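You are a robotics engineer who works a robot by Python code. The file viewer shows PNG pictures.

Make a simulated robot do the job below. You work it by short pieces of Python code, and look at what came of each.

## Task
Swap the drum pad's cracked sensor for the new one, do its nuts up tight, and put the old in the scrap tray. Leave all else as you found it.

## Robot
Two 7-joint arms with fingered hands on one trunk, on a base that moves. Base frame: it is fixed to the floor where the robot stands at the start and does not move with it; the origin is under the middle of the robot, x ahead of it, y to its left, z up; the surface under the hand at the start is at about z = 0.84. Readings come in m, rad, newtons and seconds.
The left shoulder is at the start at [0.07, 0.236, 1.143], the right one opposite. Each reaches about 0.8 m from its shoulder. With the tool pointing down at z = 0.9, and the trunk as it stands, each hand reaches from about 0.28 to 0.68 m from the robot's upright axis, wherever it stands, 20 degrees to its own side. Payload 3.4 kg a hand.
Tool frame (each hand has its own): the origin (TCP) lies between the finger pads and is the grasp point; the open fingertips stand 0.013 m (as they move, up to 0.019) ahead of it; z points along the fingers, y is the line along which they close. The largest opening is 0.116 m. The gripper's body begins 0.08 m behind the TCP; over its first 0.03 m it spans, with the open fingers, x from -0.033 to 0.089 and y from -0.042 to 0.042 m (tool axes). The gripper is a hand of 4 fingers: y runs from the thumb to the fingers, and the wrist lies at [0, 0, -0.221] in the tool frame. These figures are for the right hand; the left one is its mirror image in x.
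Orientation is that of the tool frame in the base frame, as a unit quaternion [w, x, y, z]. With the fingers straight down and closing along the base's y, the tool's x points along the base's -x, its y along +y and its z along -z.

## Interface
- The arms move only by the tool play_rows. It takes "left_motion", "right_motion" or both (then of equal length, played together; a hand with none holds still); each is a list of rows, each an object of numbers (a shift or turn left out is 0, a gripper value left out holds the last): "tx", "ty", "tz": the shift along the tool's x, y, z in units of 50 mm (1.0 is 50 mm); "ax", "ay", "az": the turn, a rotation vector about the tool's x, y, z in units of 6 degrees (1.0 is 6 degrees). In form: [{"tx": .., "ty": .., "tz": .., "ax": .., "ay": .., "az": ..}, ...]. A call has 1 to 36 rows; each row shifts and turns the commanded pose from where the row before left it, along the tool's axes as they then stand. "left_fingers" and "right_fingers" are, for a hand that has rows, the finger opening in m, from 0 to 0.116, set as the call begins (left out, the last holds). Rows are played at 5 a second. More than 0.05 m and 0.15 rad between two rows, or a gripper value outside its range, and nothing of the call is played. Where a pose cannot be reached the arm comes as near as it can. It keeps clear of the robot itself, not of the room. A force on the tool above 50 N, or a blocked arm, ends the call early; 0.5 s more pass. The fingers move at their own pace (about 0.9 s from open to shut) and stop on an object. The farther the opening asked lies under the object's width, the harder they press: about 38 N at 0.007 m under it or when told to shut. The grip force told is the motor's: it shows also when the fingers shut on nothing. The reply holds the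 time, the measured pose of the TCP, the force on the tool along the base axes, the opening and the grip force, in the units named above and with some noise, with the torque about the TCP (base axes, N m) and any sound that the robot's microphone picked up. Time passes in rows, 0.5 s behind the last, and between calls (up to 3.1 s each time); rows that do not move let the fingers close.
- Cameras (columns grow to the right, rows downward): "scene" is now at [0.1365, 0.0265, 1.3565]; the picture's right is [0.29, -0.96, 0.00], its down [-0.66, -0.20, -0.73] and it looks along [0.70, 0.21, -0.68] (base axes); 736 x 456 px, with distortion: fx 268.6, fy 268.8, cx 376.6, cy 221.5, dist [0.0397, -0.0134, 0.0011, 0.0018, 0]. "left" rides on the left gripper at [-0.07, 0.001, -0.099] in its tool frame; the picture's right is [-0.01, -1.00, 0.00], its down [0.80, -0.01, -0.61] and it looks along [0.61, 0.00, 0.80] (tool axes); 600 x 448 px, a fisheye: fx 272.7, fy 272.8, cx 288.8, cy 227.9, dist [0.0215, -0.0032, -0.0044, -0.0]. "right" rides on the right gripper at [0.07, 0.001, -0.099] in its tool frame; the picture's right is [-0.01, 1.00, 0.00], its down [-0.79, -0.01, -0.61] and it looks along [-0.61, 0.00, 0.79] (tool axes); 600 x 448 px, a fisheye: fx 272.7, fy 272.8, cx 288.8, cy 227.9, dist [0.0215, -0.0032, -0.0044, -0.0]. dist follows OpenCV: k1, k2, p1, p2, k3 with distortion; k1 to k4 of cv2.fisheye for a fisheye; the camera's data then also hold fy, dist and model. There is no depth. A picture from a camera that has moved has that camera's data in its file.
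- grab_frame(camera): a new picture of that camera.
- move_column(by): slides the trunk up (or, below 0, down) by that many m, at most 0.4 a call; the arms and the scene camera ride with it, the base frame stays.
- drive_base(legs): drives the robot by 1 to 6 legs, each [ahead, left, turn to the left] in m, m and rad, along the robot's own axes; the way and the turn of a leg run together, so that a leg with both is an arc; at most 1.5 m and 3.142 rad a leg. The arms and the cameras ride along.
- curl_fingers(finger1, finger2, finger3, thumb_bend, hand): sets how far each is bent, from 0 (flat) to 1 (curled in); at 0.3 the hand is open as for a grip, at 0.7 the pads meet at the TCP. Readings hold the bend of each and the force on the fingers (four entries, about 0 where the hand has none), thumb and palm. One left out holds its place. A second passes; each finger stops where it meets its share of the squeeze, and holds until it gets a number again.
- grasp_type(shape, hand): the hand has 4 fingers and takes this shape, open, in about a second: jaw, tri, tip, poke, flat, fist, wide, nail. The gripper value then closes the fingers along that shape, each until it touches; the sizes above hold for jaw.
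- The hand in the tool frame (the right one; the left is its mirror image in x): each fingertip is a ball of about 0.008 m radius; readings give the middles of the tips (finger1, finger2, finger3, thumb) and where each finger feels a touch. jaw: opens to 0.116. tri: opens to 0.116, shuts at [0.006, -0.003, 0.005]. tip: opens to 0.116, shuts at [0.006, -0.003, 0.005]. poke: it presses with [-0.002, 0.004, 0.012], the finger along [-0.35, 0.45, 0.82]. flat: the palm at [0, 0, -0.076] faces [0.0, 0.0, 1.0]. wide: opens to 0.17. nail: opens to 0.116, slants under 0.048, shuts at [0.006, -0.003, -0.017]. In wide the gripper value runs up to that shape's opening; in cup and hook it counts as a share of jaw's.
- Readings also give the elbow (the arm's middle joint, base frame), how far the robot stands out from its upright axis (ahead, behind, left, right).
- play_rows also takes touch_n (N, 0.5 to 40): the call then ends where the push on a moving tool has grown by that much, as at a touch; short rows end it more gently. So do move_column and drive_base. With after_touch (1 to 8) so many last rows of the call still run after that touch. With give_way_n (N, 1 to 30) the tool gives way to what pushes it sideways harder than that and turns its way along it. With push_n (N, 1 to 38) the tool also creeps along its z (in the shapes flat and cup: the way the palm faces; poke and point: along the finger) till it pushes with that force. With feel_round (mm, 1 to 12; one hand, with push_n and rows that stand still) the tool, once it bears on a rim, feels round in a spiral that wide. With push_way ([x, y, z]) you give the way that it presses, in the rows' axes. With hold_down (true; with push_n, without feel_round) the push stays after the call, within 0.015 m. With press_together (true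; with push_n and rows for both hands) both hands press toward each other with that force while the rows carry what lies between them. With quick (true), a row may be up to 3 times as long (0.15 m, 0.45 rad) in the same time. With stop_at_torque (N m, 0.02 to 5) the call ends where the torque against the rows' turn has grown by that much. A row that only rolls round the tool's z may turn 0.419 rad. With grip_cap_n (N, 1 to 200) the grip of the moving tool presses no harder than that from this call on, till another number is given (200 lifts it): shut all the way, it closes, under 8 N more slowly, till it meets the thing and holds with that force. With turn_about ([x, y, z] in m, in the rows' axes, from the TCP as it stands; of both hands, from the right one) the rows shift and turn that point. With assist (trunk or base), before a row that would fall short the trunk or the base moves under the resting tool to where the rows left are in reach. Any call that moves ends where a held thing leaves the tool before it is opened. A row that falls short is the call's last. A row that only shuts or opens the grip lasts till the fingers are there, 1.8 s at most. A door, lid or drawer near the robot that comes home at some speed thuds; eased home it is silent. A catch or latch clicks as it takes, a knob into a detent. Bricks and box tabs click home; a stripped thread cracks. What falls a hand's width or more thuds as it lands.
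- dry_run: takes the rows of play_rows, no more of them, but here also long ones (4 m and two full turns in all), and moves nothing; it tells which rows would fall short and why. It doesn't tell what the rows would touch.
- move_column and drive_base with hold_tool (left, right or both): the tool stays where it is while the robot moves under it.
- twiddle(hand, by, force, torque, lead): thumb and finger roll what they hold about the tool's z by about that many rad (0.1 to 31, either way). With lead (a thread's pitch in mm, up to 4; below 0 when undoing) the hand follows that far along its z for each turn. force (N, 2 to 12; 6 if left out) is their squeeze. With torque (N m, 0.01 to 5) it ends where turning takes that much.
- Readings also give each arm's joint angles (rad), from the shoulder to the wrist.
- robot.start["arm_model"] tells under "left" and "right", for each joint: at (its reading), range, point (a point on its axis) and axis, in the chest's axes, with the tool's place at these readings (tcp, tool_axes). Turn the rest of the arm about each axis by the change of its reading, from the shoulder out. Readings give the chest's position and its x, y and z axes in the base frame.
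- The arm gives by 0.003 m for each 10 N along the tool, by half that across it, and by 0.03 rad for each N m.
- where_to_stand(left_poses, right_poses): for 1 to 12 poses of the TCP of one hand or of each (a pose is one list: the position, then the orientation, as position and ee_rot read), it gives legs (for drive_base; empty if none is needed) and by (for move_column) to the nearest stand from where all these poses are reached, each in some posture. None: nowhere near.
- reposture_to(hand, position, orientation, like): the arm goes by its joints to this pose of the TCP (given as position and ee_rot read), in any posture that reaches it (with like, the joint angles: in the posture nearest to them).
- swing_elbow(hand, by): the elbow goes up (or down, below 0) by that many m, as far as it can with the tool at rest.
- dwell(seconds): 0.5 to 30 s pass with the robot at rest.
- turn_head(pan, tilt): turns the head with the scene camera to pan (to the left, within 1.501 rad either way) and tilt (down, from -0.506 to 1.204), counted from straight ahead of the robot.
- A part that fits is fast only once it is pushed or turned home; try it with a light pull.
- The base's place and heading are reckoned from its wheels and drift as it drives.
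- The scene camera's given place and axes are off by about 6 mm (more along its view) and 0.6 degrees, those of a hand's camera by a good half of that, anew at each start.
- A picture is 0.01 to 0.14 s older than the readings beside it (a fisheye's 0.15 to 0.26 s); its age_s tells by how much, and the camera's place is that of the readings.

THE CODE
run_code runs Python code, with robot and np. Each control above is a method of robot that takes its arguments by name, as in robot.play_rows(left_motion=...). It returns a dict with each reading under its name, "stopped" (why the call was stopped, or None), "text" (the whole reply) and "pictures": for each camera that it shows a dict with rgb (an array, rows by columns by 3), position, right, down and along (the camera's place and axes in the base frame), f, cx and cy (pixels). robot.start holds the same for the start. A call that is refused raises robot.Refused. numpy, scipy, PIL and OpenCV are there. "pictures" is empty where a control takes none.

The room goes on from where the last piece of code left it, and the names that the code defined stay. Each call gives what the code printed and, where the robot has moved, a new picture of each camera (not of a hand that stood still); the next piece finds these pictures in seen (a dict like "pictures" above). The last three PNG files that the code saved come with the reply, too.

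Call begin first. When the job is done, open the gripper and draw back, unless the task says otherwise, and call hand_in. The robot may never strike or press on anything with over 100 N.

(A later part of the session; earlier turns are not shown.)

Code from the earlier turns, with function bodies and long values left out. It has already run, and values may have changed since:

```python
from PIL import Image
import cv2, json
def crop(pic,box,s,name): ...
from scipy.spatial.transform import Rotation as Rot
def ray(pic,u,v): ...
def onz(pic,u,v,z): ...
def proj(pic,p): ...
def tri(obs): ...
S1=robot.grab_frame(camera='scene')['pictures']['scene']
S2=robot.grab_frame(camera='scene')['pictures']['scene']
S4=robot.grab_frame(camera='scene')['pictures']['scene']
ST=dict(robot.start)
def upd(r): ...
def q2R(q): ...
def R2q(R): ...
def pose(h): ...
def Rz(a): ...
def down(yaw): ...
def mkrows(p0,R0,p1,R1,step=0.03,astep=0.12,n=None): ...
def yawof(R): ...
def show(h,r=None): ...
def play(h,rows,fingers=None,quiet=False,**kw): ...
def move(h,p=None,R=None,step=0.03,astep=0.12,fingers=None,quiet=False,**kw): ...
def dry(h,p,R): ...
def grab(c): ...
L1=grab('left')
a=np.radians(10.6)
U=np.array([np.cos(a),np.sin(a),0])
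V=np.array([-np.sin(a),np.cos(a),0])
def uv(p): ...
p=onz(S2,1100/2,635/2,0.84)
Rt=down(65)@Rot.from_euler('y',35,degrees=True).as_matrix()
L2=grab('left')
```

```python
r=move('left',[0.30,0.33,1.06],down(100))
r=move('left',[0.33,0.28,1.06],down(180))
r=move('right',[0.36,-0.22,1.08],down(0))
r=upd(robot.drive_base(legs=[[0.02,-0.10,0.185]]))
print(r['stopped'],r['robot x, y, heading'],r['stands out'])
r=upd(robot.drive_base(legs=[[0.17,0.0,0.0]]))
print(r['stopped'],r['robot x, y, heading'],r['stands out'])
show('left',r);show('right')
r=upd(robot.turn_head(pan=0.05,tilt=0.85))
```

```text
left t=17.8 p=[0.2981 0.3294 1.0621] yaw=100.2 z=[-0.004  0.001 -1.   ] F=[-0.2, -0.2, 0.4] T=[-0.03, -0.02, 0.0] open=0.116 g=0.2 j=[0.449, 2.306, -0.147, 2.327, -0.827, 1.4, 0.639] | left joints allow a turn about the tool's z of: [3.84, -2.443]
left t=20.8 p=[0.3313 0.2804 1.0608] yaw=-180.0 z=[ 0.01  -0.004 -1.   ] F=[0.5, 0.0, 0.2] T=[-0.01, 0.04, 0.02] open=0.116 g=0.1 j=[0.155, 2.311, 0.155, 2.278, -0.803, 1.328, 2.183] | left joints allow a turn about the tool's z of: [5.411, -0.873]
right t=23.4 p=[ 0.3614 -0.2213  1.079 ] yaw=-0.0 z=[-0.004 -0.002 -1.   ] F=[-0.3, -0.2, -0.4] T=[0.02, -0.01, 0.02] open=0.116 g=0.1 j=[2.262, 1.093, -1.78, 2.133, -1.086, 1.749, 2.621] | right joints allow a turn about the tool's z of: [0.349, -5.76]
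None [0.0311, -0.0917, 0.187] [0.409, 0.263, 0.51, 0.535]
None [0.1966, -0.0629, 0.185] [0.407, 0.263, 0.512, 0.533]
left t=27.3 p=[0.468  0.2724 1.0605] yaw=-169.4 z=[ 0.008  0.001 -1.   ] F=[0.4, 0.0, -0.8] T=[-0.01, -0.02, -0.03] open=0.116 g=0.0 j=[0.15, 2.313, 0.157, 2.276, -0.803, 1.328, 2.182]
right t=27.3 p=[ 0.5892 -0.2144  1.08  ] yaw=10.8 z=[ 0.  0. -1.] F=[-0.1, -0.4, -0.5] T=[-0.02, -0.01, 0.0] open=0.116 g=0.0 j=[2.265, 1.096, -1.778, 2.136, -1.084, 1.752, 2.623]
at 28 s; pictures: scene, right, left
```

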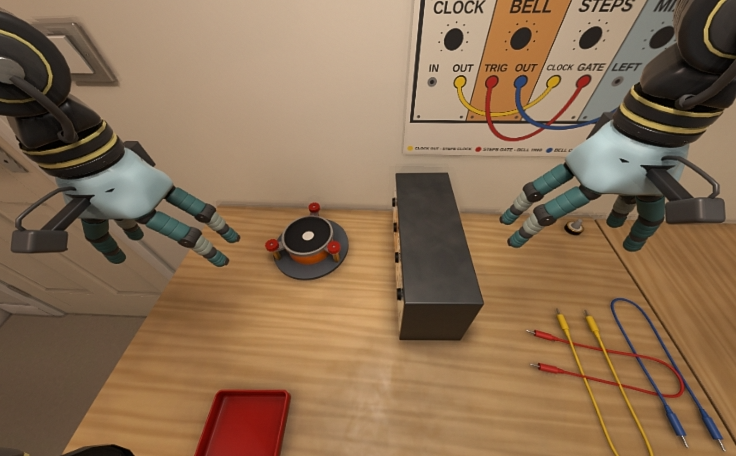

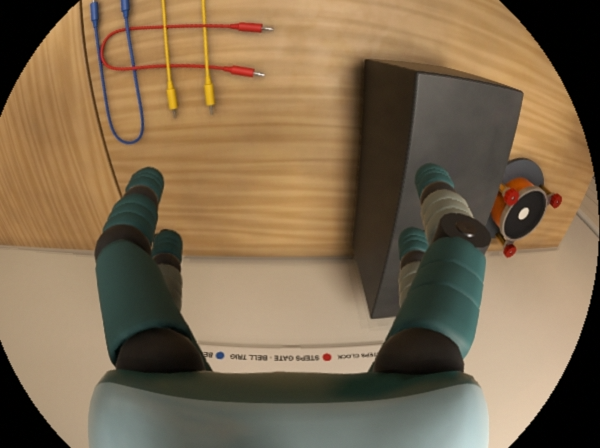

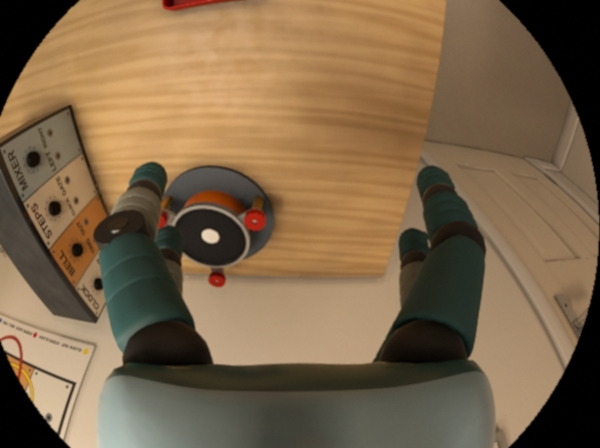

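```python
Y0=190.6
def W(u,v,z): return u*U+v*V+np.array([0,0,z])
LV=[]
def look(h,p,R,name=None,s=2,box=(0,0,600,448)):
    move(h,p,R,quiet=True); r=upd(robot.dwell(seconds=0.5)); pic=grab(h)
    if name:
        im=Image.fromarray(pic['rgb']).crop(box); im.resize((int(im.width*s),int(im.height*s)),Image.LANCZOS).save(name)
    show(h); return pic
LV.append(look('left',W(0.57,0.07,0.98),down(Y0),'a.png'))
LV.append(look('left',W(0.66,0.07,0.98),down(Y0),'b.png'))
LV.append(look('left',W(0.62,0.12,0.99),down(Y0-40),'c.png'))
```

```text
left t=31.3 p=[0.5465 0.1732 0.9795] yaw=-169.4 z=[ 0.004  0.002 -1.   ] F=[0.7, 0.1, -0.6] T=[0.03, 0.01, 0.0] open=0.116 g=0.0 j=[-0.637, 2.438, 0.752, 2.14, -1.033, 1.161, 2.602]
left t=33.3 p=[0.6372 0.1915 0.9795] yaw=-169.3 z=[-0.006  0.001 -1.   ] F=[0.2, 0.5, 0.3] T=[0.01, -0.03, 0.02] open=0.116 g=0.1 j=[-0.867, 2.555, 0.852, 1.728, -1.023, 1.253, 2.409]
left t=35.5 p=[0.5859 0.2348 0.9916] yaw=150.5 z=[ 0.003 -0.005 -1.   ] F=[-0.6, 0.8, 0.1] T=[0.03, 0.0, 0.01] open=0.116 g=0.0 j=[-0.777, 2.285, 0.852, 1.944, -1.131, 1.34, 1.723]
at 36 s; pictures: scene, left, a.png, b.png, c.png
```

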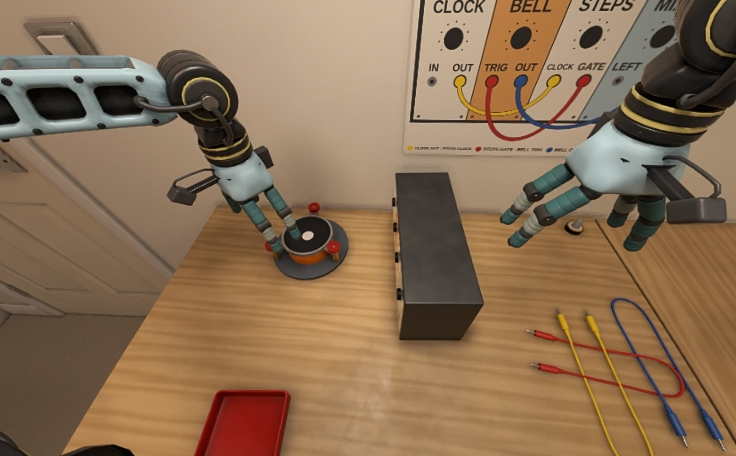

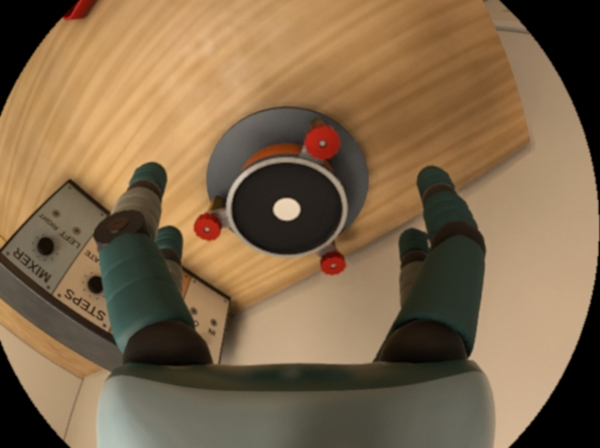

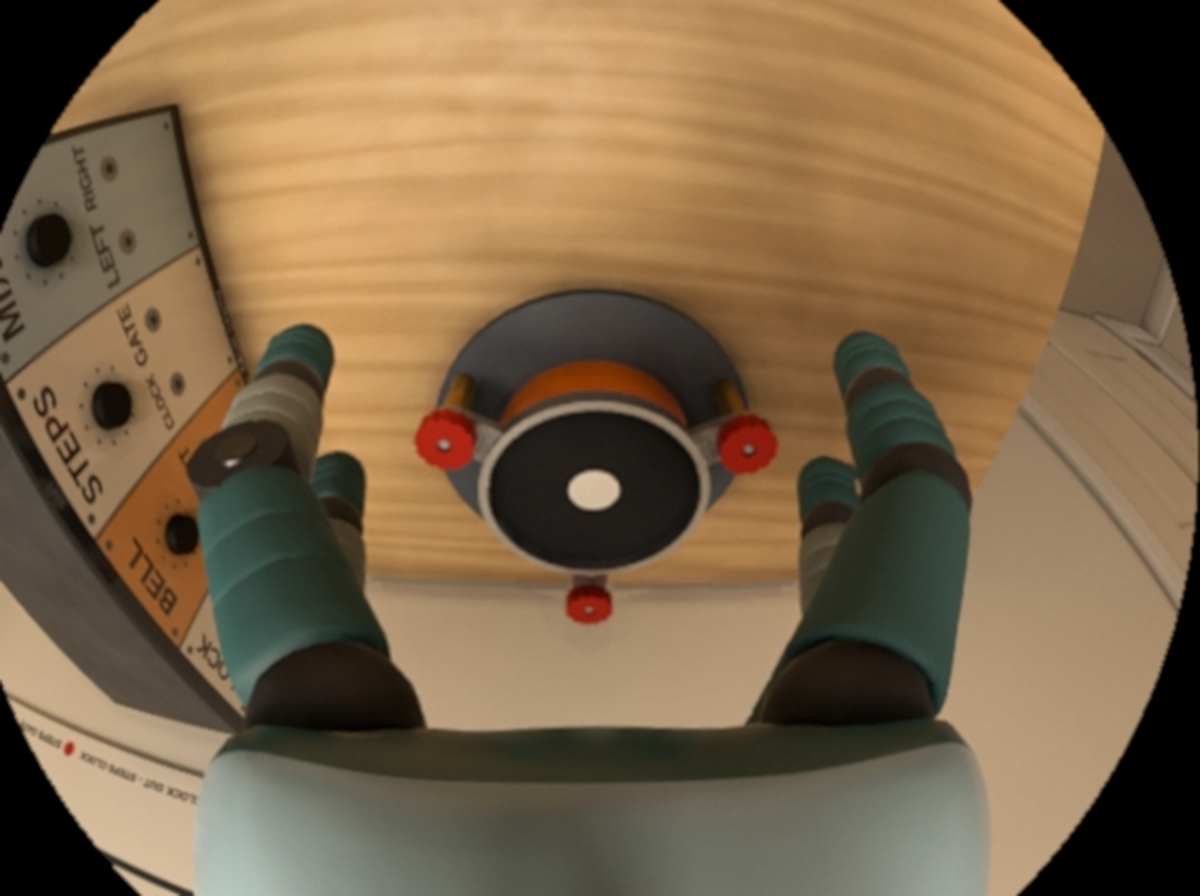

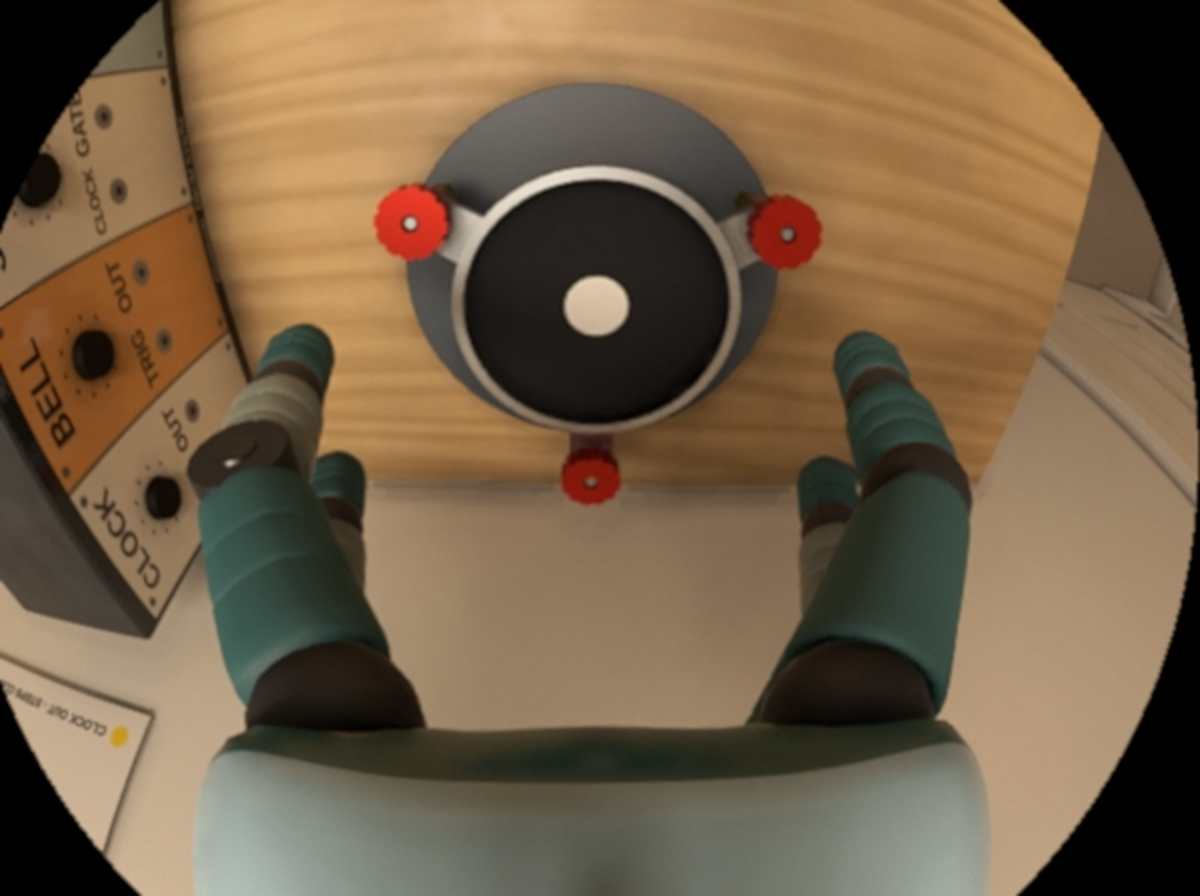

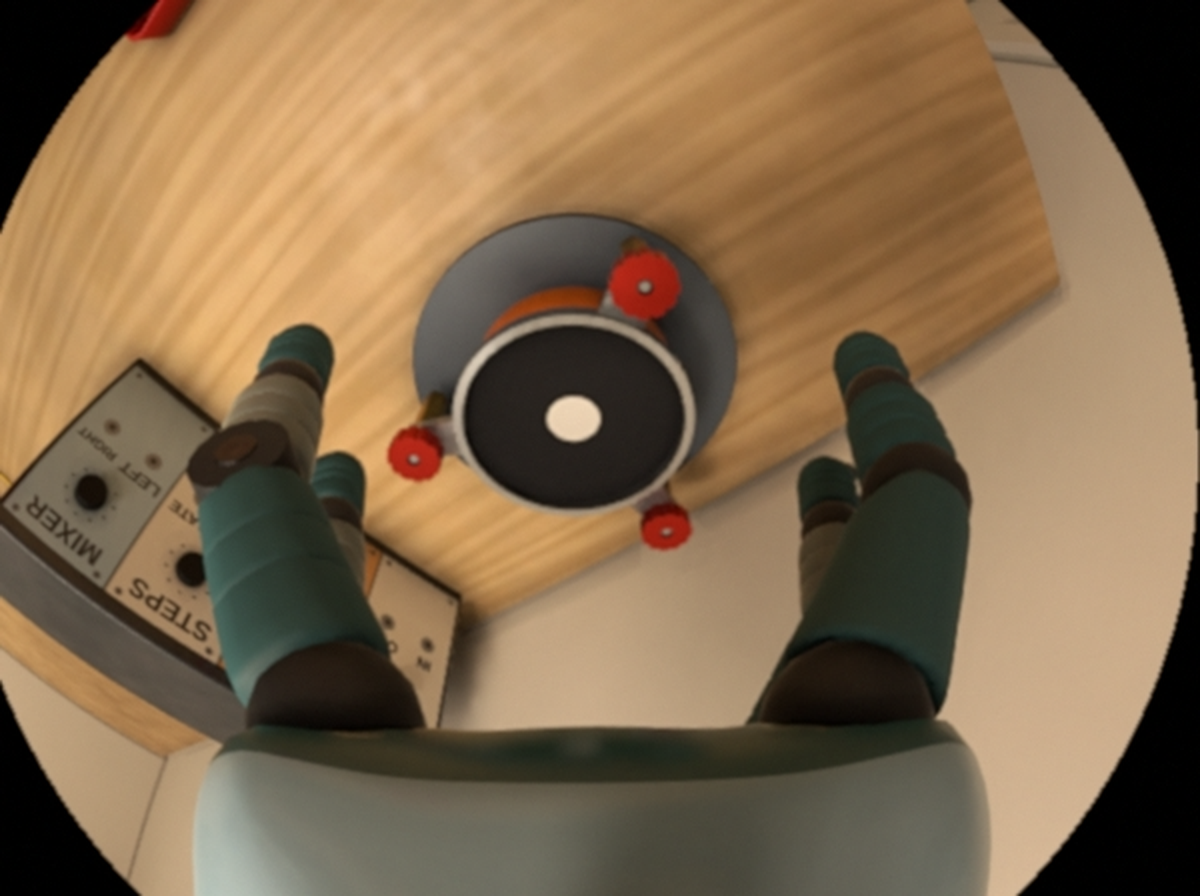

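```python
def Ry(a): return Rot.from_euler('y',a,degrees=True).as_matrix()
def Rx(a): return Rot.from_euler('x',a,degrees=True).as_matrix()
LV.append(look('left',W(0.65,0.09,0.97),down(Y0-90)))
LV.append(look('left',W(0.62,0.07,0.98),down(Y0-140)))
LV.append(look('left',W(0.65,0.14,1.0),down(Y0-90)))
LV.append(look('left',W(0.64,0.05,0.97),down(Y0+25)))
LV.append(look('left',W(0.62,0.07,0.96),down(Y0),'a.png',4,(150,60,450,300)))
LV.append(look('left',W(0.55,0.07,0.94),down(Y0)@Ry(25)))
LV.append(look('left',W(0.55,0.07,0.89),down(Y0)@Ry(45),'b.png',4,(150,100,450,340)))
```

```text
left t=38.2 p=[0.6226 0.2065 0.9678] yaw=100.7 z=[ 0.001  0.002 -1.   ] F=[-0.2, 0.3, 0.5] T=[0.02, 0.01, 0.0] open=0.116 g=0.0 j=[-0.965, 2.416, 0.974, 1.806, -1.175, 1.323, 0.897]
left t=40.9 p=[0.5967 0.1831 0.9817] yaw=50.7 z=[-0.004  0.003 -1.   ] F=[-0.7, -0.9, 0.4] T=[-0.04, 0.02, 0.01] open=0.116 g=0.0 j=[-0.942, 2.389, 1.031, 1.922, -1.175, 1.356, 0.131]
left t=43.4 p=[0.6127 0.2555 0.9983] yaw=100.4 z=[-0.004 -0.002 -1.   ] F=[-0.2, -0.2, -0.6] T=[0.03, -0.01, -0.02] open=0.116 g=0.1 j=[-0.841, 2.307, 0.894, 1.798, -1.129, 1.388, 0.752]
left t=47.9 p=[0.6207 0.1673 0.9708] yaw=-144.1 z=[ 0.001 -0.002 -1.   ] F=[0.1, -0.8, -0.5] T=[0.0, 0.01, 0.0] open=0.116 g=0.1 j=[-0.874, 2.56, 0.881, 1.813, -1.051, 1.22, 2.948]
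left t=49.8 p=[0.5975 0.1839 0.9596] yaw=-169.6 z=[-0.     0.004 -1.   ] F=[-0.4, 0.0, 0.0] T=[0.0, -0.01, -0.01] open=0.116 g=0.1 j=[-0.88, 2.445, 0.888, 1.93, -1.14, 1.236, 2.548]
left t=51.7 p=[0.5437 0.1745 0.9481] yaw=-169.7 z=[ 0.314  0.058 -0.948] F=[-0.5, 0.5, -0.8] T=[0.0, 0.0, -0.01] open=0.116 g=0.0 j=[-0.438, 2.557, 0.511, 2.442, -1.464, 0.761, 3.016]
left t=52.9 p=[0.5451 0.1741 0.9473] yaw=-169.7 z=[ 0.314  0.058 -0.948] F=[-0.4, -0.4, 0.7] T=[-0.01, -0.01, -0.01] open=0.116 g=0.1 j=[-0.435, 2.553, 0.508, 2.442, -1.463, 0.761, 3.011]
at 53 s; pictures: scene, left, a.png, b.png
```

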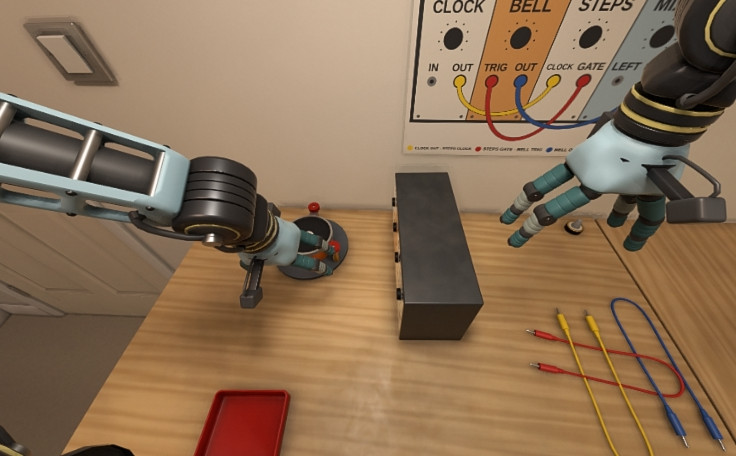

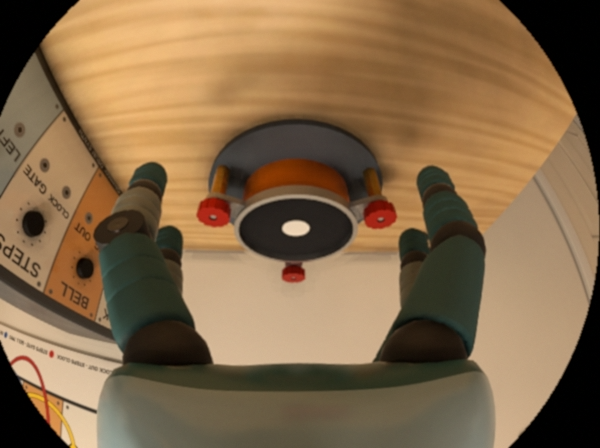

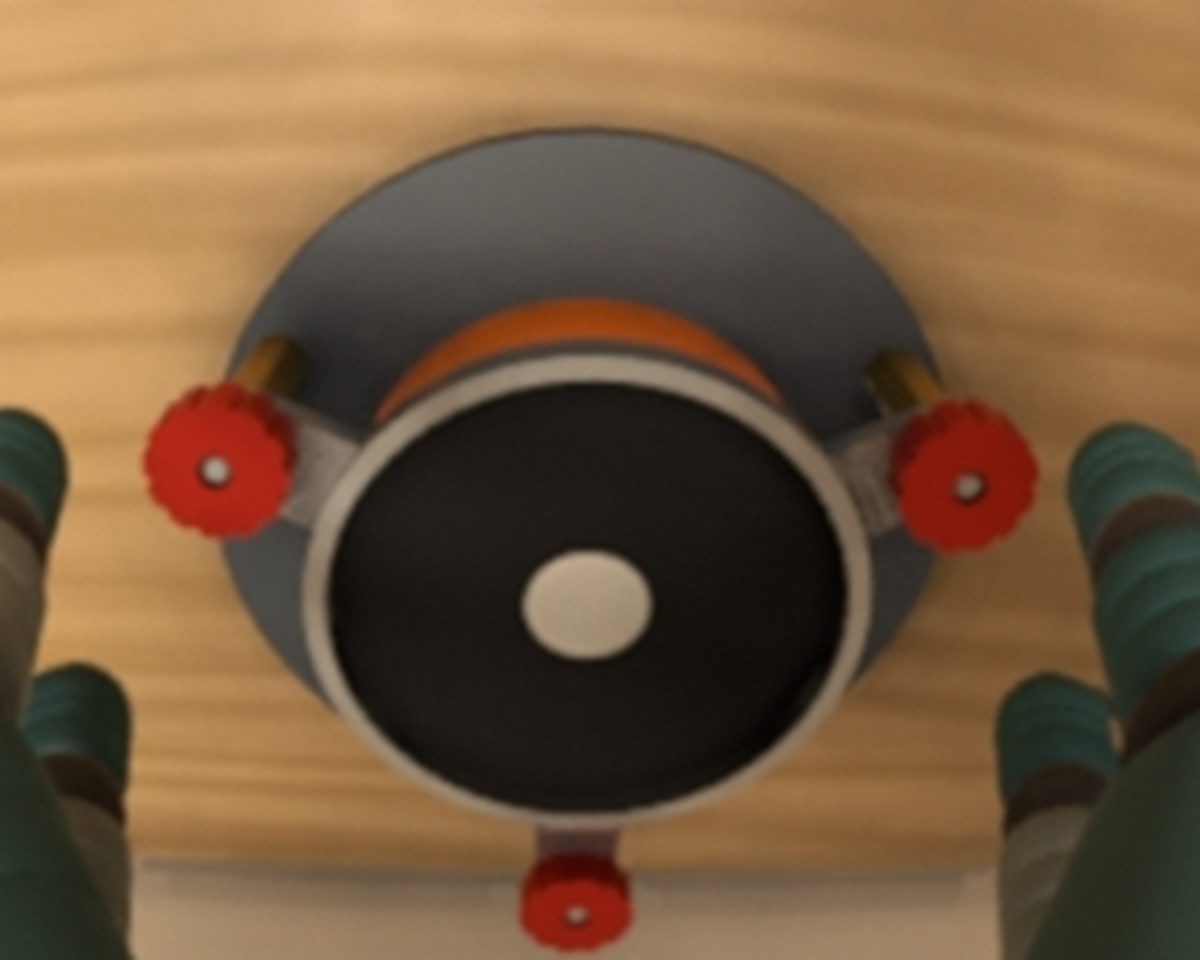

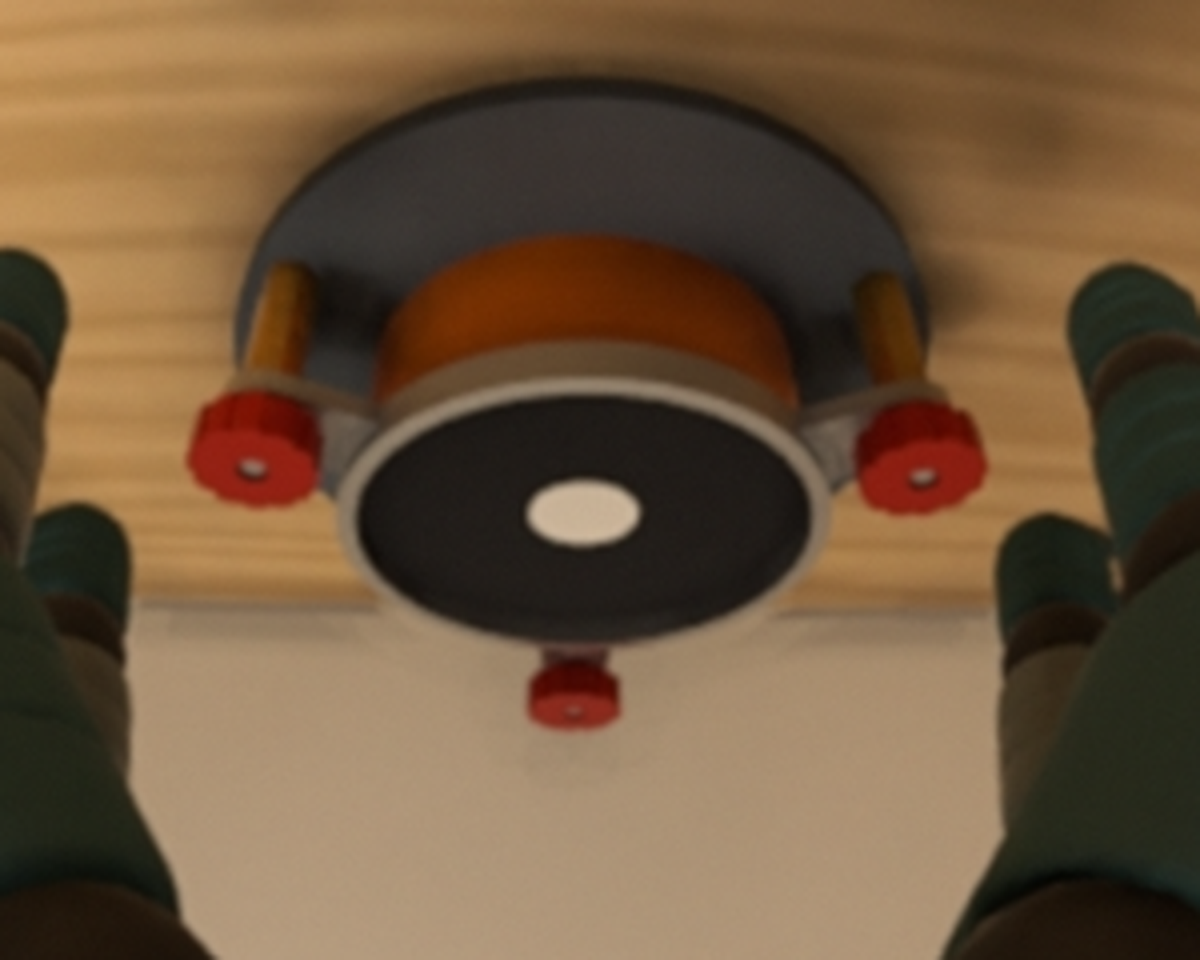

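```python
from scipy.optimize import least_squares
from scipy import ndimage as ndi
obs0={'R':[(0,444,444),(1,410,223),(2,413,459)],'L':[(0,749,450),(1,788,234),(2,645,287)],'F':[(0,589,609),(1,591,482),(2,667,532)],'C':[(0,594,490),(1,596,305),(2,574,418)]}
X0={}
for k,o in obs0.items():
    X0[k],e=tri([(LV[i],u/2-0.25,v/2-0.25) for i,u,v in o]); print(k,X0[k].round(4),uv(X0[k]),e)
def spot(pic,p,rad=6):
    u,v=proj(pic,p)[0]; ui,vi=int(round(u)),int(round(v))
    if not(rad<ui<600-rad-1 and rad<vi<448-rad-1): return None
    w=pic['rgb'][vi-rad:vi+rad+1,ui-rad:ui+rad+1].astype(float)
    g=w[...,1]+w[...,2]; 
    red=(w[...,0]>1.8*w[...,1]).mean()
    if red<0.45: return None
    gs=ndi.gaussian_filter(g,0.7); inner=gs[2:-2,2:-2]; j,i=np.unravel_index(inner.argmax(),inner.shape); j+=2;i+=2
    bg=np.median(g); m=np.clip(g-(bg+0.4*(gs[j,i]-bg)),0,None)
    yy,xx=np.mgrid[:g.shape[0],:g.shape[1]]; m[(yy-j)**2+(xx-i)**2>10]=0
    if m.sum()<=0: return None
    return np.array([ui-rad+(m*xx).sum()/m.sum(),vi-rad+(m*yy).sum()/m.sum()])
def dot(pic,p,rad=26):
    u,v=proj(pic,p)[0]; ui,vi=int(round(u)),int(round(v))
    w=pic['rgb'][vi-rad:vi+rad+1,ui-rad:ui+rad+1].astype(float).mean(2)
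    th=(w[rad,rad]+np.percentile(w,15))/2
    lab,n=ndi.label(w>th); m=lab==lab[rad,rad]
    yy,xx=np.nonzero(m); return np.array([ui-rad+xx.mean(),vi-rad+yy.mean()])
OB=[];tiles=[]
for i,pic in enumerate(LV):
    row=[]
    for k in 'RLFC':
        s=dot(pic,X0[k]) if k=='C' else spot(pic,X0[k])
        if s is not None: OB.append((i,k,s))
        c=proj(pic,X0[k])[0] if s is None else s
        M=np.array([[5,0,60-5*c[0]],[0,5,60-5*c[1]]],float); t=cv2.warpAffine(pic['rgb'],M,(120,120),flags=cv2.INTER_CUBIC)
        if s is not None: cv2.drawMarker(t,(60,60),(0,255,0),cv2.MARKER_CROSS,8,1)
        row.append(t)
    tiles.append(np.vstack(row))
Image.fromarray(np.hstack(tiles)).save('a.png')
def corr(pic,c):
    q=dict(pic); Rm=np.stack([pic['right'],pic['down'],pic['along']],1)
    q['position']=np.array(pic['position'])+Rm@c[:3]; R2=Rm@Rot.from_rotvec(c[3:6]).as_matrix()
    q['right'],q['down'],q['along']=R2.T; return q
def res(x):
    c=x[:6]; X=dict(zip('RLFC',x[6:].reshape(4,3)))
    return np.concatenate([proj(corr(LV[i],c),X[k])[0]-s for i,k,s in OB]+[c[:3]/0.004*0.5,c[3:]/0.007*0.5])
sol=least_squares(res,np.concatenate([np.zeros(6)]+[X0[k] for k in 'RLFC']),loss='soft_l1',x_scale=0.001)
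CL=sol.x[:6]; X=dict(zip('RLFC',sol.x[6:].reshape(4,3)))
print(CL.round(4),{k:v.round(4) for k,v in X.items()}); print(sol.fun[:-6].reshape(-1,2).round(1).tolist())
print([np.linalg.norm((X[k]-X['C'])[:2]).round(4) for k in 'RLF'])
```

```text
R [0.6179 0.1294 0.8971] [0.631 0.014 0.897] [0.0006, 0.0008, 0.0006]
L [0.5956 0.2559 0.8988] [0.632 0.142 0.899] [0.0008, 0.0007, 0.0008]
F [0.7167 0.212  0.897 ] [0.743 0.077 0.897] [0.0008, 0.0008, 0.0007]
C [0.6432 0.1993 0.8819] [0.669 0.078 0.882] [0.0006, 0.0007, 0.0006]
[-0.0033  0.0035 -0.0062  0.0047  0.0085 -0.0024] {'R': array([0.6173, 0.1279, 0.9019]), 'L': array([0.5942, 0.2553, 0.9026]), 'F': array([0.7163, 0.2114, 0.9018]), 'C': array([0.6424, 0.1982, 0.8865])}
[[1.3, -0.0], [0.9, 0.1], [0.8, 0.3], [0.9, -0.1], [0.6, 0.5], [-0.1, 0.3], [0.1, 0.5], [0.3, 0.5], [-0.2, 0.2], [0.3, -0.7], [0.1, 0.2], [0.1, -0.2], [-1.1, 0.8], [-1.4, 0.6], [-1.5, 0.2], [-1.4, 0.6], [0.6, -0.6], [0.3, -0.9], [0.6, 0.1], [0.4, -0.7], [-0.2, 0.3], [-0.2, -0.2], [-0.1, -0.2], [-0.2, -0.0], [-0.4, -0.7], [-0.6, -0.5], [-0.4, 0.0], [-0.5, -0.4], [1.3, 0.1], [0.1, 0.1], [0.2, 0.1], [0.7, 0.2], [-0.4, 0.4], [-0.3, 1.0], [4.5, -4.2], [-0.4, 0.4], [-0.4, -0.8], [-0.2, -0.3], [-0.6, 0.2], [-0.4, -0.6]]
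[np.float64(0.0747), np.float64(0.0747), np.float64(0.0751)]
at 53 s; pictures: a.png
```

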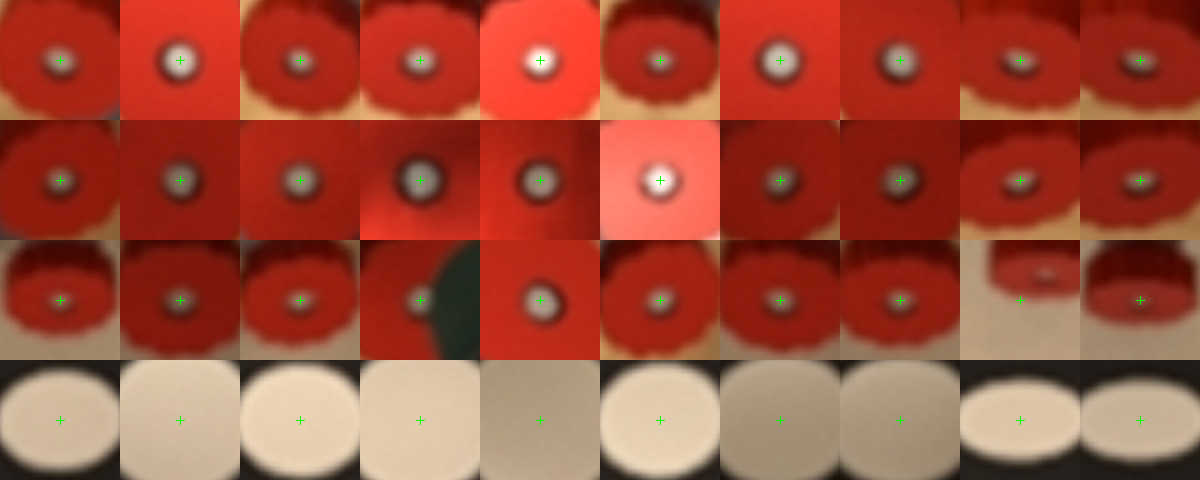

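```python
r=move('left',W(0.55,0.16,0.97),down(170))
r=move('left',W(0.53,0.20,0.93),down(150))
def tips(h): return np.array(ST[h+'_fingertips'])
ims=[]
for sh in ['tip','nail']:
    r=upd(robot.grasp_type(shape=sh,hand='left')); print(sh,ST['left_opening'],tips('left').tolist(),ST['left_bend'])
    for o in [0.06,0.04,0.026,0.01]:
        play('left',[{}]*3,fingers=o,quiet=True); print(' ',o,ST['left_opening'],tips('left').tolist(),ST['left_bend'])
        if o in(0.04,0.026): ims.append(grab('left')['rgb'])
Image.fromarray(np.vstack([np.hstack(ims[:2]),np.hstack(ims[2:])])).save('a.png')
```

```text
left t=54.4 p=[0.5105 0.2602 0.968 ] yaw=170.0 z=[ 0.005 -0.01  -1.   ] F=[-0.2, 0.1, 0.0] T=[0.02, 0.01, 0.0] open=0.116 g=0.0 j=[-0.374, 2.15, 0.415, 2.25, -1.147, 1.216, 2.04] | left joints allow a turn about the tool's z of: [5.061, -1.222]
left t=55.6 p=[0.4819 0.2978 0.9332] yaw=149.7 z=[-0.005  0.005 -1.   ] F=[0.8, -0.5, 0.9] T=[-0.01, -0.04, -0.02] open=0.116 g=0.0 j=[-0.262, 1.925, 0.209, 2.32, -1.365, 1.295, 1.662] | left joints allow a turn about the tool's z of: [4.538, -1.396]
tip 0.116 [[-0.0187, 0.0655, 0.0049], [0.0193, 0.0655, 0.0055], [0.0181, -0.066, 0.0055], [-0.0186, -0.066, 0.0049]] [0.3, 0.3, 0.3, 0.3]
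  0.06 0.0588 [[-0.0192, 0.0369, 0.005], [0.019, 0.0374, 0.0051], [0.0194, -0.0377, 0.0055], [-0.0186, -0.0383, 0.0036]] [0.5, 0.5, 0.5, 0.49]
  0.04 0.0404 [[-0.0193, 0.0278, 0.0043], [0.0187, 0.0279, 0.0038], [0.0185, -0.0277, 0.0054], [-0.0186, -0.0274, 0.0042]] [0.57, 0.57, 0.56, 0.56]
  0.026 0.0256 [[-0.0188, 0.0204, 0.0043], [0.0188, 0.02, 0.005], [0.0188, -0.021, 0.0048], [-0.0192, -0.0205, 0.0039]] [0.62, 0.62, 0.61, 0.61]
  0.01 0.0104 [[-0.0188, 0.0122, 0.0037], [0.0189, 0.0118, 0.0031], [0.0189, -0.0112, 0.0043], [-0.0195, -0.0126, 0.0052]] [0.67, 0.68, 0.67, 0.66]
nail 0.1151 [[-0.0191, 0.0646, 0.0059], [0.0194, 0.0636, 0.0047], [0.0187, -0.0644, 0.0042], [-0.0187, -0.0651, 0.0051]] [0.31, 0.31, 0.31, 0.31]
  0.06 0.0602 [[-0.0187, 0.0371, -0.0057], [0.0186, 0.0376, -0.0061], [0.019, -0.0378, -0.006], [-0.0194, -0.0381, -0.0058]] [0.5, 0.5, 0.5, 0.48]
  0.04 0.0395 [[-0.0189, 0.0244, -0.0156], [0.019, 0.0263, -0.0155], [0.0189, -0.0262, -0.0161], [-0.0192, -0.0255, -0.0159]] [0.61, 0.61, 0.61, 0.48]
  0.026 0.0255 [[-0.0196, 0.019, -0.0177], [0.0197, 0.0193, -0.0182], [0.0192, -0.0189, -0.0179], [-0.0182, -0.0208, -0.018]] [0.67, 0.67, 0.67, 0.48]
  0.01 0.0096 [[-0.0188, 0.0133, -0.0182], [0.0194, 0.0127, -0.0179], [0.019, -0.0127, -0.0179], [-0.019, -0.014, -0.0162]] [0.72, 0.72, 0.72, 0.48]
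at 69 s; pictures: scene, left, a.png
```

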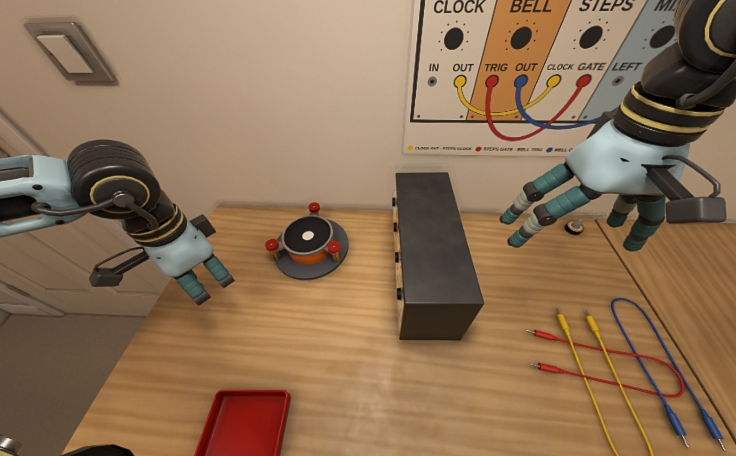

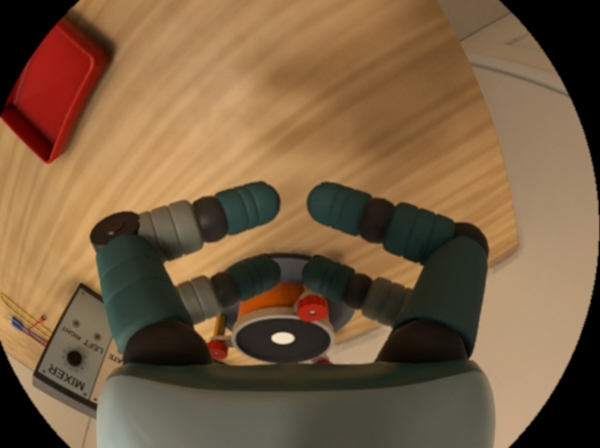

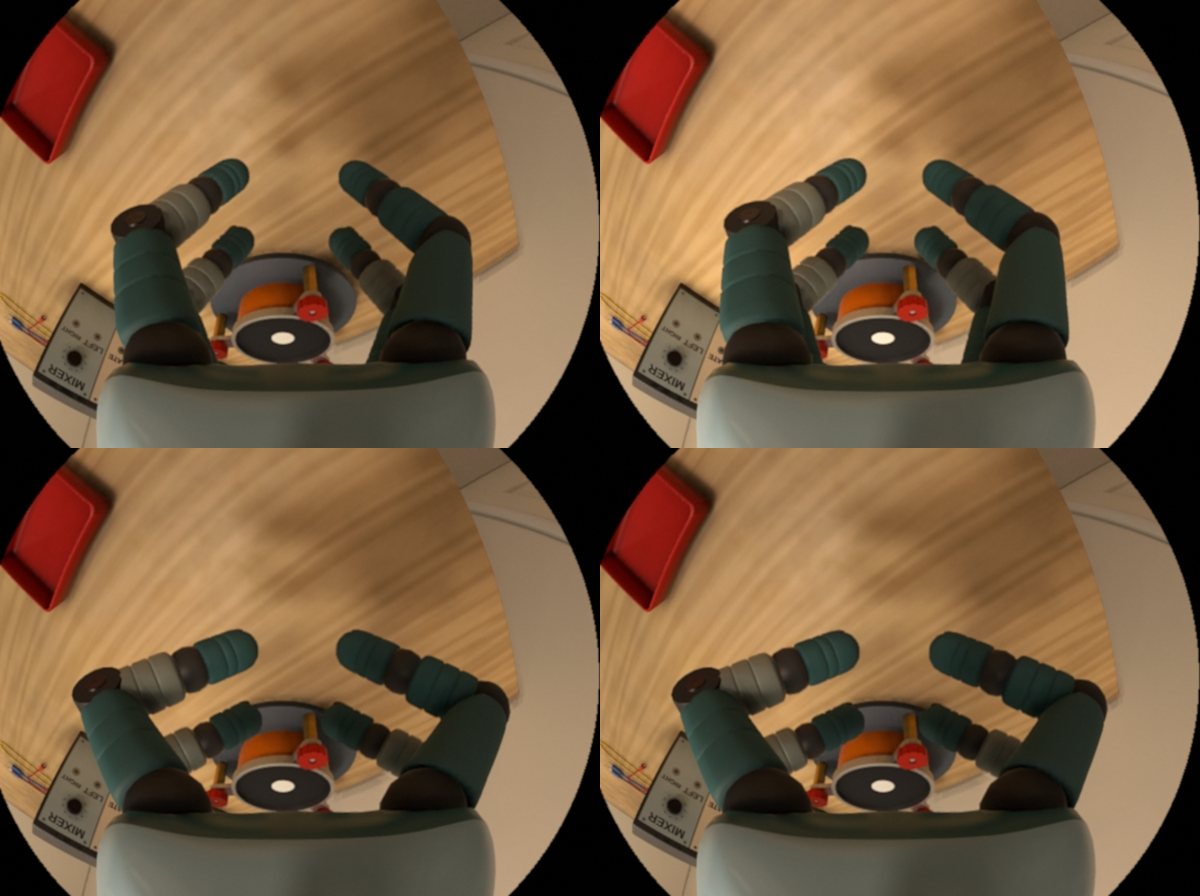

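```python
r=upd(robot.grasp_type(shape='tip',hand='left'))
r=move('left',W(0.53,0.20,0.875),down(150),fingers=0.03)
r=move('left',W(0.53,0.20,0.835),down(150),step=0.002,touch_n=2.0)
print(r['text'])
r=move('left',W(0.53,0.20,0.92),down(150))
try:
    r=upd(robot.twiddle(hand='left',by=1.0)); print(r['text'])
except robot.Refused as e: print('refused',e)
```

```text
left t=71.2 p=[0.4859 0.2893 0.874 ] yaw=149.9 z=[-0.004  0.001 -1.   ] F=[0.3, 0.4, 1.1] T=[0.0, 0.01, -0.02] open=0.053 g=0.1 j=[-0.517, 2.009, 0.241, 2.299, -1.48, 1.089, 1.731] | left joints allow a turn about the tool's z of: [4.712, -1.222]
left t=74.3 p=[0.4861 0.2926 0.8544] yaw=149.9 z=[-0.002 -0.001 -1.   ] F=[0.0, 0.1, 0.5] T=[0.0, -0.02, 0.01] open=0.0299 g=0.1 j=[-0.585, 2.019, 0.232, 2.283, -1.531, 1.031, 1.745] STOP:stopped in row 12 (left hand): the force on the tool changed by as much as was asked; the commanded pose now lies on the row's line, as far along as the tool got | left joints allow a turn about the tool's z of: [4.712, -1.222]
time_s: 74.3
left_position: [0.4861, 0.2926, 0.8544]
left_ee_rot: [0.001, 0.966, -0.26, -0.001]
left_force: [0.0, 0.1, 0.5]
left_torque: [0.0, -0.02, 0.01]
left_opening: 0.0299
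left_grasp_force: 0.1
left_shape: tip
left_bend: [0.6, 0.59, 0.6, 0.6]
left_finger forces: [0.1, 0.1, 0.1, 0.1, 0.0, 0.1]
left_fingertips: [[-0.0188, 0.0227, 0.0044], [0.0194, 0.0231, 0.0054], [0.0196, -0.0234, 0.0053], [-0.0189, -0.0227, 0.006]]
left_joint angles: [-0.585, 2.019, 0.232, 2.283, -1.531, 1.031, 1.745]
left_elbow: [0.2659, 0.4382, 1.2308]
right_position: [0.5896, -0.2141, 1.081]
right_ee_rot: [-0.001, -0.094, 0.996, -0.001]
right_force: [0.3, 0.0, 0.3]
right_torque: [-0.03, -0.01, 0.04]
right_opening: 0.116
right_grasp_force: 0.0
right_shape: jaw
right_bend: [0.3, 0.3, 0.3, 0.3]
right_finger forces: [0.0, 0.1, 0.0, 0.0, 0.1, 0.1]
right_fingertips: [[0.0184, 0.0654, 0.004], [-0.0189, 0.0667, 0.0051], [-0.0199, -0.0667, 0.0051], [0.0184, -0.0654, 0.005]]
right_joint angles: [2.265, 1.096, -1.778, 2.136, -1.082, 1.754, 2.623]
right_elbow: [0.4653, -0.4873, 1.2342]
left joints allow a turn about the tool's z of: [4.712, -1.222]
trunk travel left (down, up): [-0.649, 0.291]
robot x, y, heading: [0.1966, -0.0629, 0.185]
stands out: [0.412, 0.263, 0.557, 0.533]
chest position: [0.1985, -0.0624, 1.144]
chest axes: [[0.9827, 0.1851, -0.0021], [-0.1851, 0.9827, -0.0004], [0.002, 0.0008, 1.0]]
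head pan, tilt: [0.052, 0.852]
stopped in row 12 (left hand): the force on the tool changed by as much as was asked; the commanded pose now lies on the row's line, as far along as the tool got
left t=75.5 p=[0.4816 0.2945 0.9186] yaw=150.5 z=[ 0.006  0.    -1.   ] F=[0.5, -0.3, 1.0] T=[0.0, -0.02, -0.02] open=0.0299 g=0.0 j=[-0.283, 1.937, 0.178, 2.33, -1.396, 1.237, 1.684] | left joints allow a turn about the tool's z of: [4.712, -1.571]
time_s: 79.0
left_position: [0.4816, 0.2945, 0.9186]
left_ee_rot: [-0.001, 0.967, -0.255, 0.003]
left_force: [-1.1, 0.3, 0.3]
left_mean force: [0.02, -0.1, -0.15]
left_torque: [0.02, 0.02, -0.03]
left_opening: 0.0
left_grasp_force: 8.6
left_shape: tip
left_bend: [0.71, 0.71, 0.71, 0.7]
left_finger forces: [0.0, 0.1, 0.1, 0.0, 0.0, 0.0]
left_fingertips: [[-0.0194, 0.0061, 0.0046], [0.0187, 0.0051, 0.0052], [0.0181, -0.0056, 0.0037], [-0.0191, -0.0046, 0.0042]]
left_joint angles: [-0.284, 1.939, 0.18, 2.33, -1.396, 1.237, 1.684]
left_elbow: [0.228, 0.4368, 1.2369]
right_position: [0.5894, -0.2143, 1.0811]
right_ee_rot: [0.0, -0.094, 0.996, -0.001]
right_force: [0.6, -0.7, -0.2]
right_mean force: [0.12, -0.09, 0.0]
right_torque: [0.01, 0.02, 0.01]
right_opening: 0.116
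right_grasp_force: 0.1
right_shape: jaw
right_bend: [0.3, 0.3, 0.3, 0.3]
right_finger forces: [0.1, 0.1, 0.0, 0.0, 0.0, 0.0]
right_fingertips: [[0.0184, 0.0654, 0.004], [-0.0189, 0.0667, 0.0051], [-0.0199, -0.0667, 0.0051], [0.0184, -0.0654, 0.005]]
right_joint angles: [2.265, 1.096, -1.778, 2.136, -1.082, 1.754, 2.623]
right_elbow: [0.4653, -0.4873, 1.2342]
trunk travel left (down, up): [-0.649, 0.291]
robot x, y, heading: [0.1966, -0.0629, 0.185]
stands out: [0.409, 0.263, 0.566, 0.533]
chest position: [0.1982, -0.0626, 1.1441]
chest axes: [[0.9827, 0.1851, -0.0019], [-0.1851, 0.9827, -0.0002], [0.0018, 0.0006, 1.0]]
head pan, tilt: [0.052, 0.852]
fingers rolled: 0.0
strokes: 0
stopped: the jaws are shut, and hold nothing
at 79 s; pictures: scene, left
```

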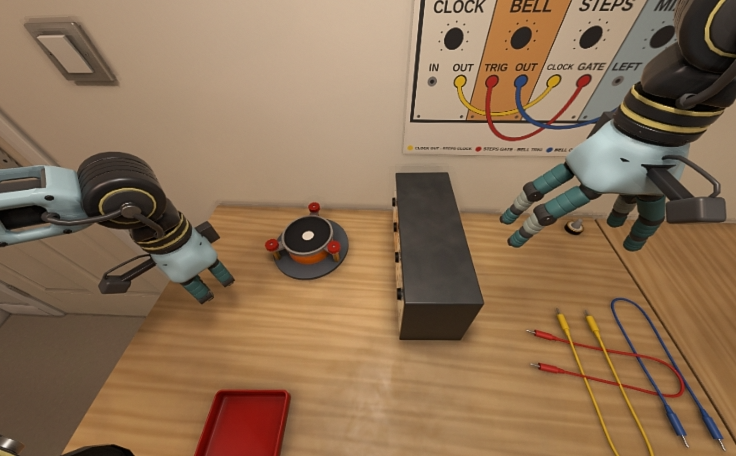

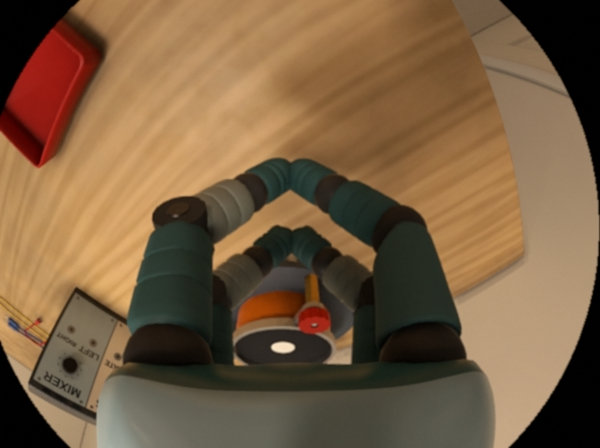

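```python
import time
def ortho(pic,c,z,half=0.1,res=0.0005,ax=None):
    n=int(2*half/res); g=(np.arange(n)-n/2+0.5)*res
    pts=np.array(c)[None,None,:]*[1,1,0]+(-g)[:,None,None]*U+(-g)[None,:,None]*V+[0,0,z]
    m=proj(pic,pts.reshape(-1,3)).reshape(n,n,2).astype(np.float32)
    return cv2.remap(pic['rgb'],m[...,0],m[...,1],cv2.INTER_CUBIC)
def circ(pic,c,r,z,n=72):
    t=np.linspace(0,2*np.pi,n); return proj(pic,np.stack([c[0]+r*np.cos(t),c[1]+r*np.sin(t),z+0*t],1))
def overlay(pic,circs,box,s,name=None,pts=()):
    M=np.array([[s,0,-s*box[0]],[0,s,-s*box[1]]],float)
    im=cv2.warpAffine(pic['rgb'],M,(int((box[2]-box[0])*s),int((box[3]-box[1])*s)),flags=cv2.INTER_CUBIC)
    for c,r,z in circs:
        for p in (circ(pic,c,r,z,48)-box[:2])*s: cv2.circle(im,(int(round(p[0])),int(round(p[1]))),1,(0,255,0),-1)
    for p in pts:
        q=(proj(pic,p)[0]-box[:2])*s; cv2.drawMarker(im,(int(round(q[0])),int(round(q[1]))),(0,255,255),cv2.MARKER_CROSS,14,1)
    if name: Image.fromarray(im).save(name)
    return im
# plate outline fit
def edgefit(pics,c,r,z,ang,sign,w=0.004,chan=lambda a:a[...,0]-a[...,2]):
    O=[]
    for pic in pics:
        f=chan(pic['rgb'].astype(np.float32))
        for t in np.radians(ang):
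            rr=np.linspace(r-w,r+w,41); m=proj(pic,np.stack([c[0]+rr*np.cos(t),c[1]+rr*np.sin(t),z+0*rr],1))
            v=ndi.map_coordinates(f,[m[:,1],m[:,0]],order=1); g=sign*ndi.gaussian_filter1d(v,2,order=1); k=g.argmax()
            if 2<k<38: O.append((pic,m[k],g[k]))
    return O
LC=[corr(p,CL) for p in LV]
c=X['C']
cs=[(c,0.088,0.842),(c,0.053,0.888),(c,0.048,0.888),(c,0.012,X['C'][2])]+[(X[k],0.012,0.9025) for k in 'RLF']+[(X[k],0.012,0.8925) for k in 'RLF']
overlay(LC[9],cs,np.array([180,100,420,300]),5,'a.png')
overlay(LC[7],cs,np.array([170,80,430,310]),4.5,'b.png')
pic=grab('left'); p,R=pose('left'); T=[p+R@t for t in tips('left')]
overlay(corr(pic,CL),[],np.array([220,130,360,270]),6,'c.png',pts=T)
print(proj(pic,T),proj(corr(pic,CL),T))
```

```text
[[274.55221041 173.00164879]
 [278.23683947 241.93840173]
 [299.78702379 243.11913208]
 [300.15811533 174.24436535]] [[280.61344404 169.20167205]
 [282.64849463 235.81856098]
 [303.32479962 236.90890815]
 [304.81083322 170.52801926]]
at 79 s; pictures: a.png, b.png, c.png
```

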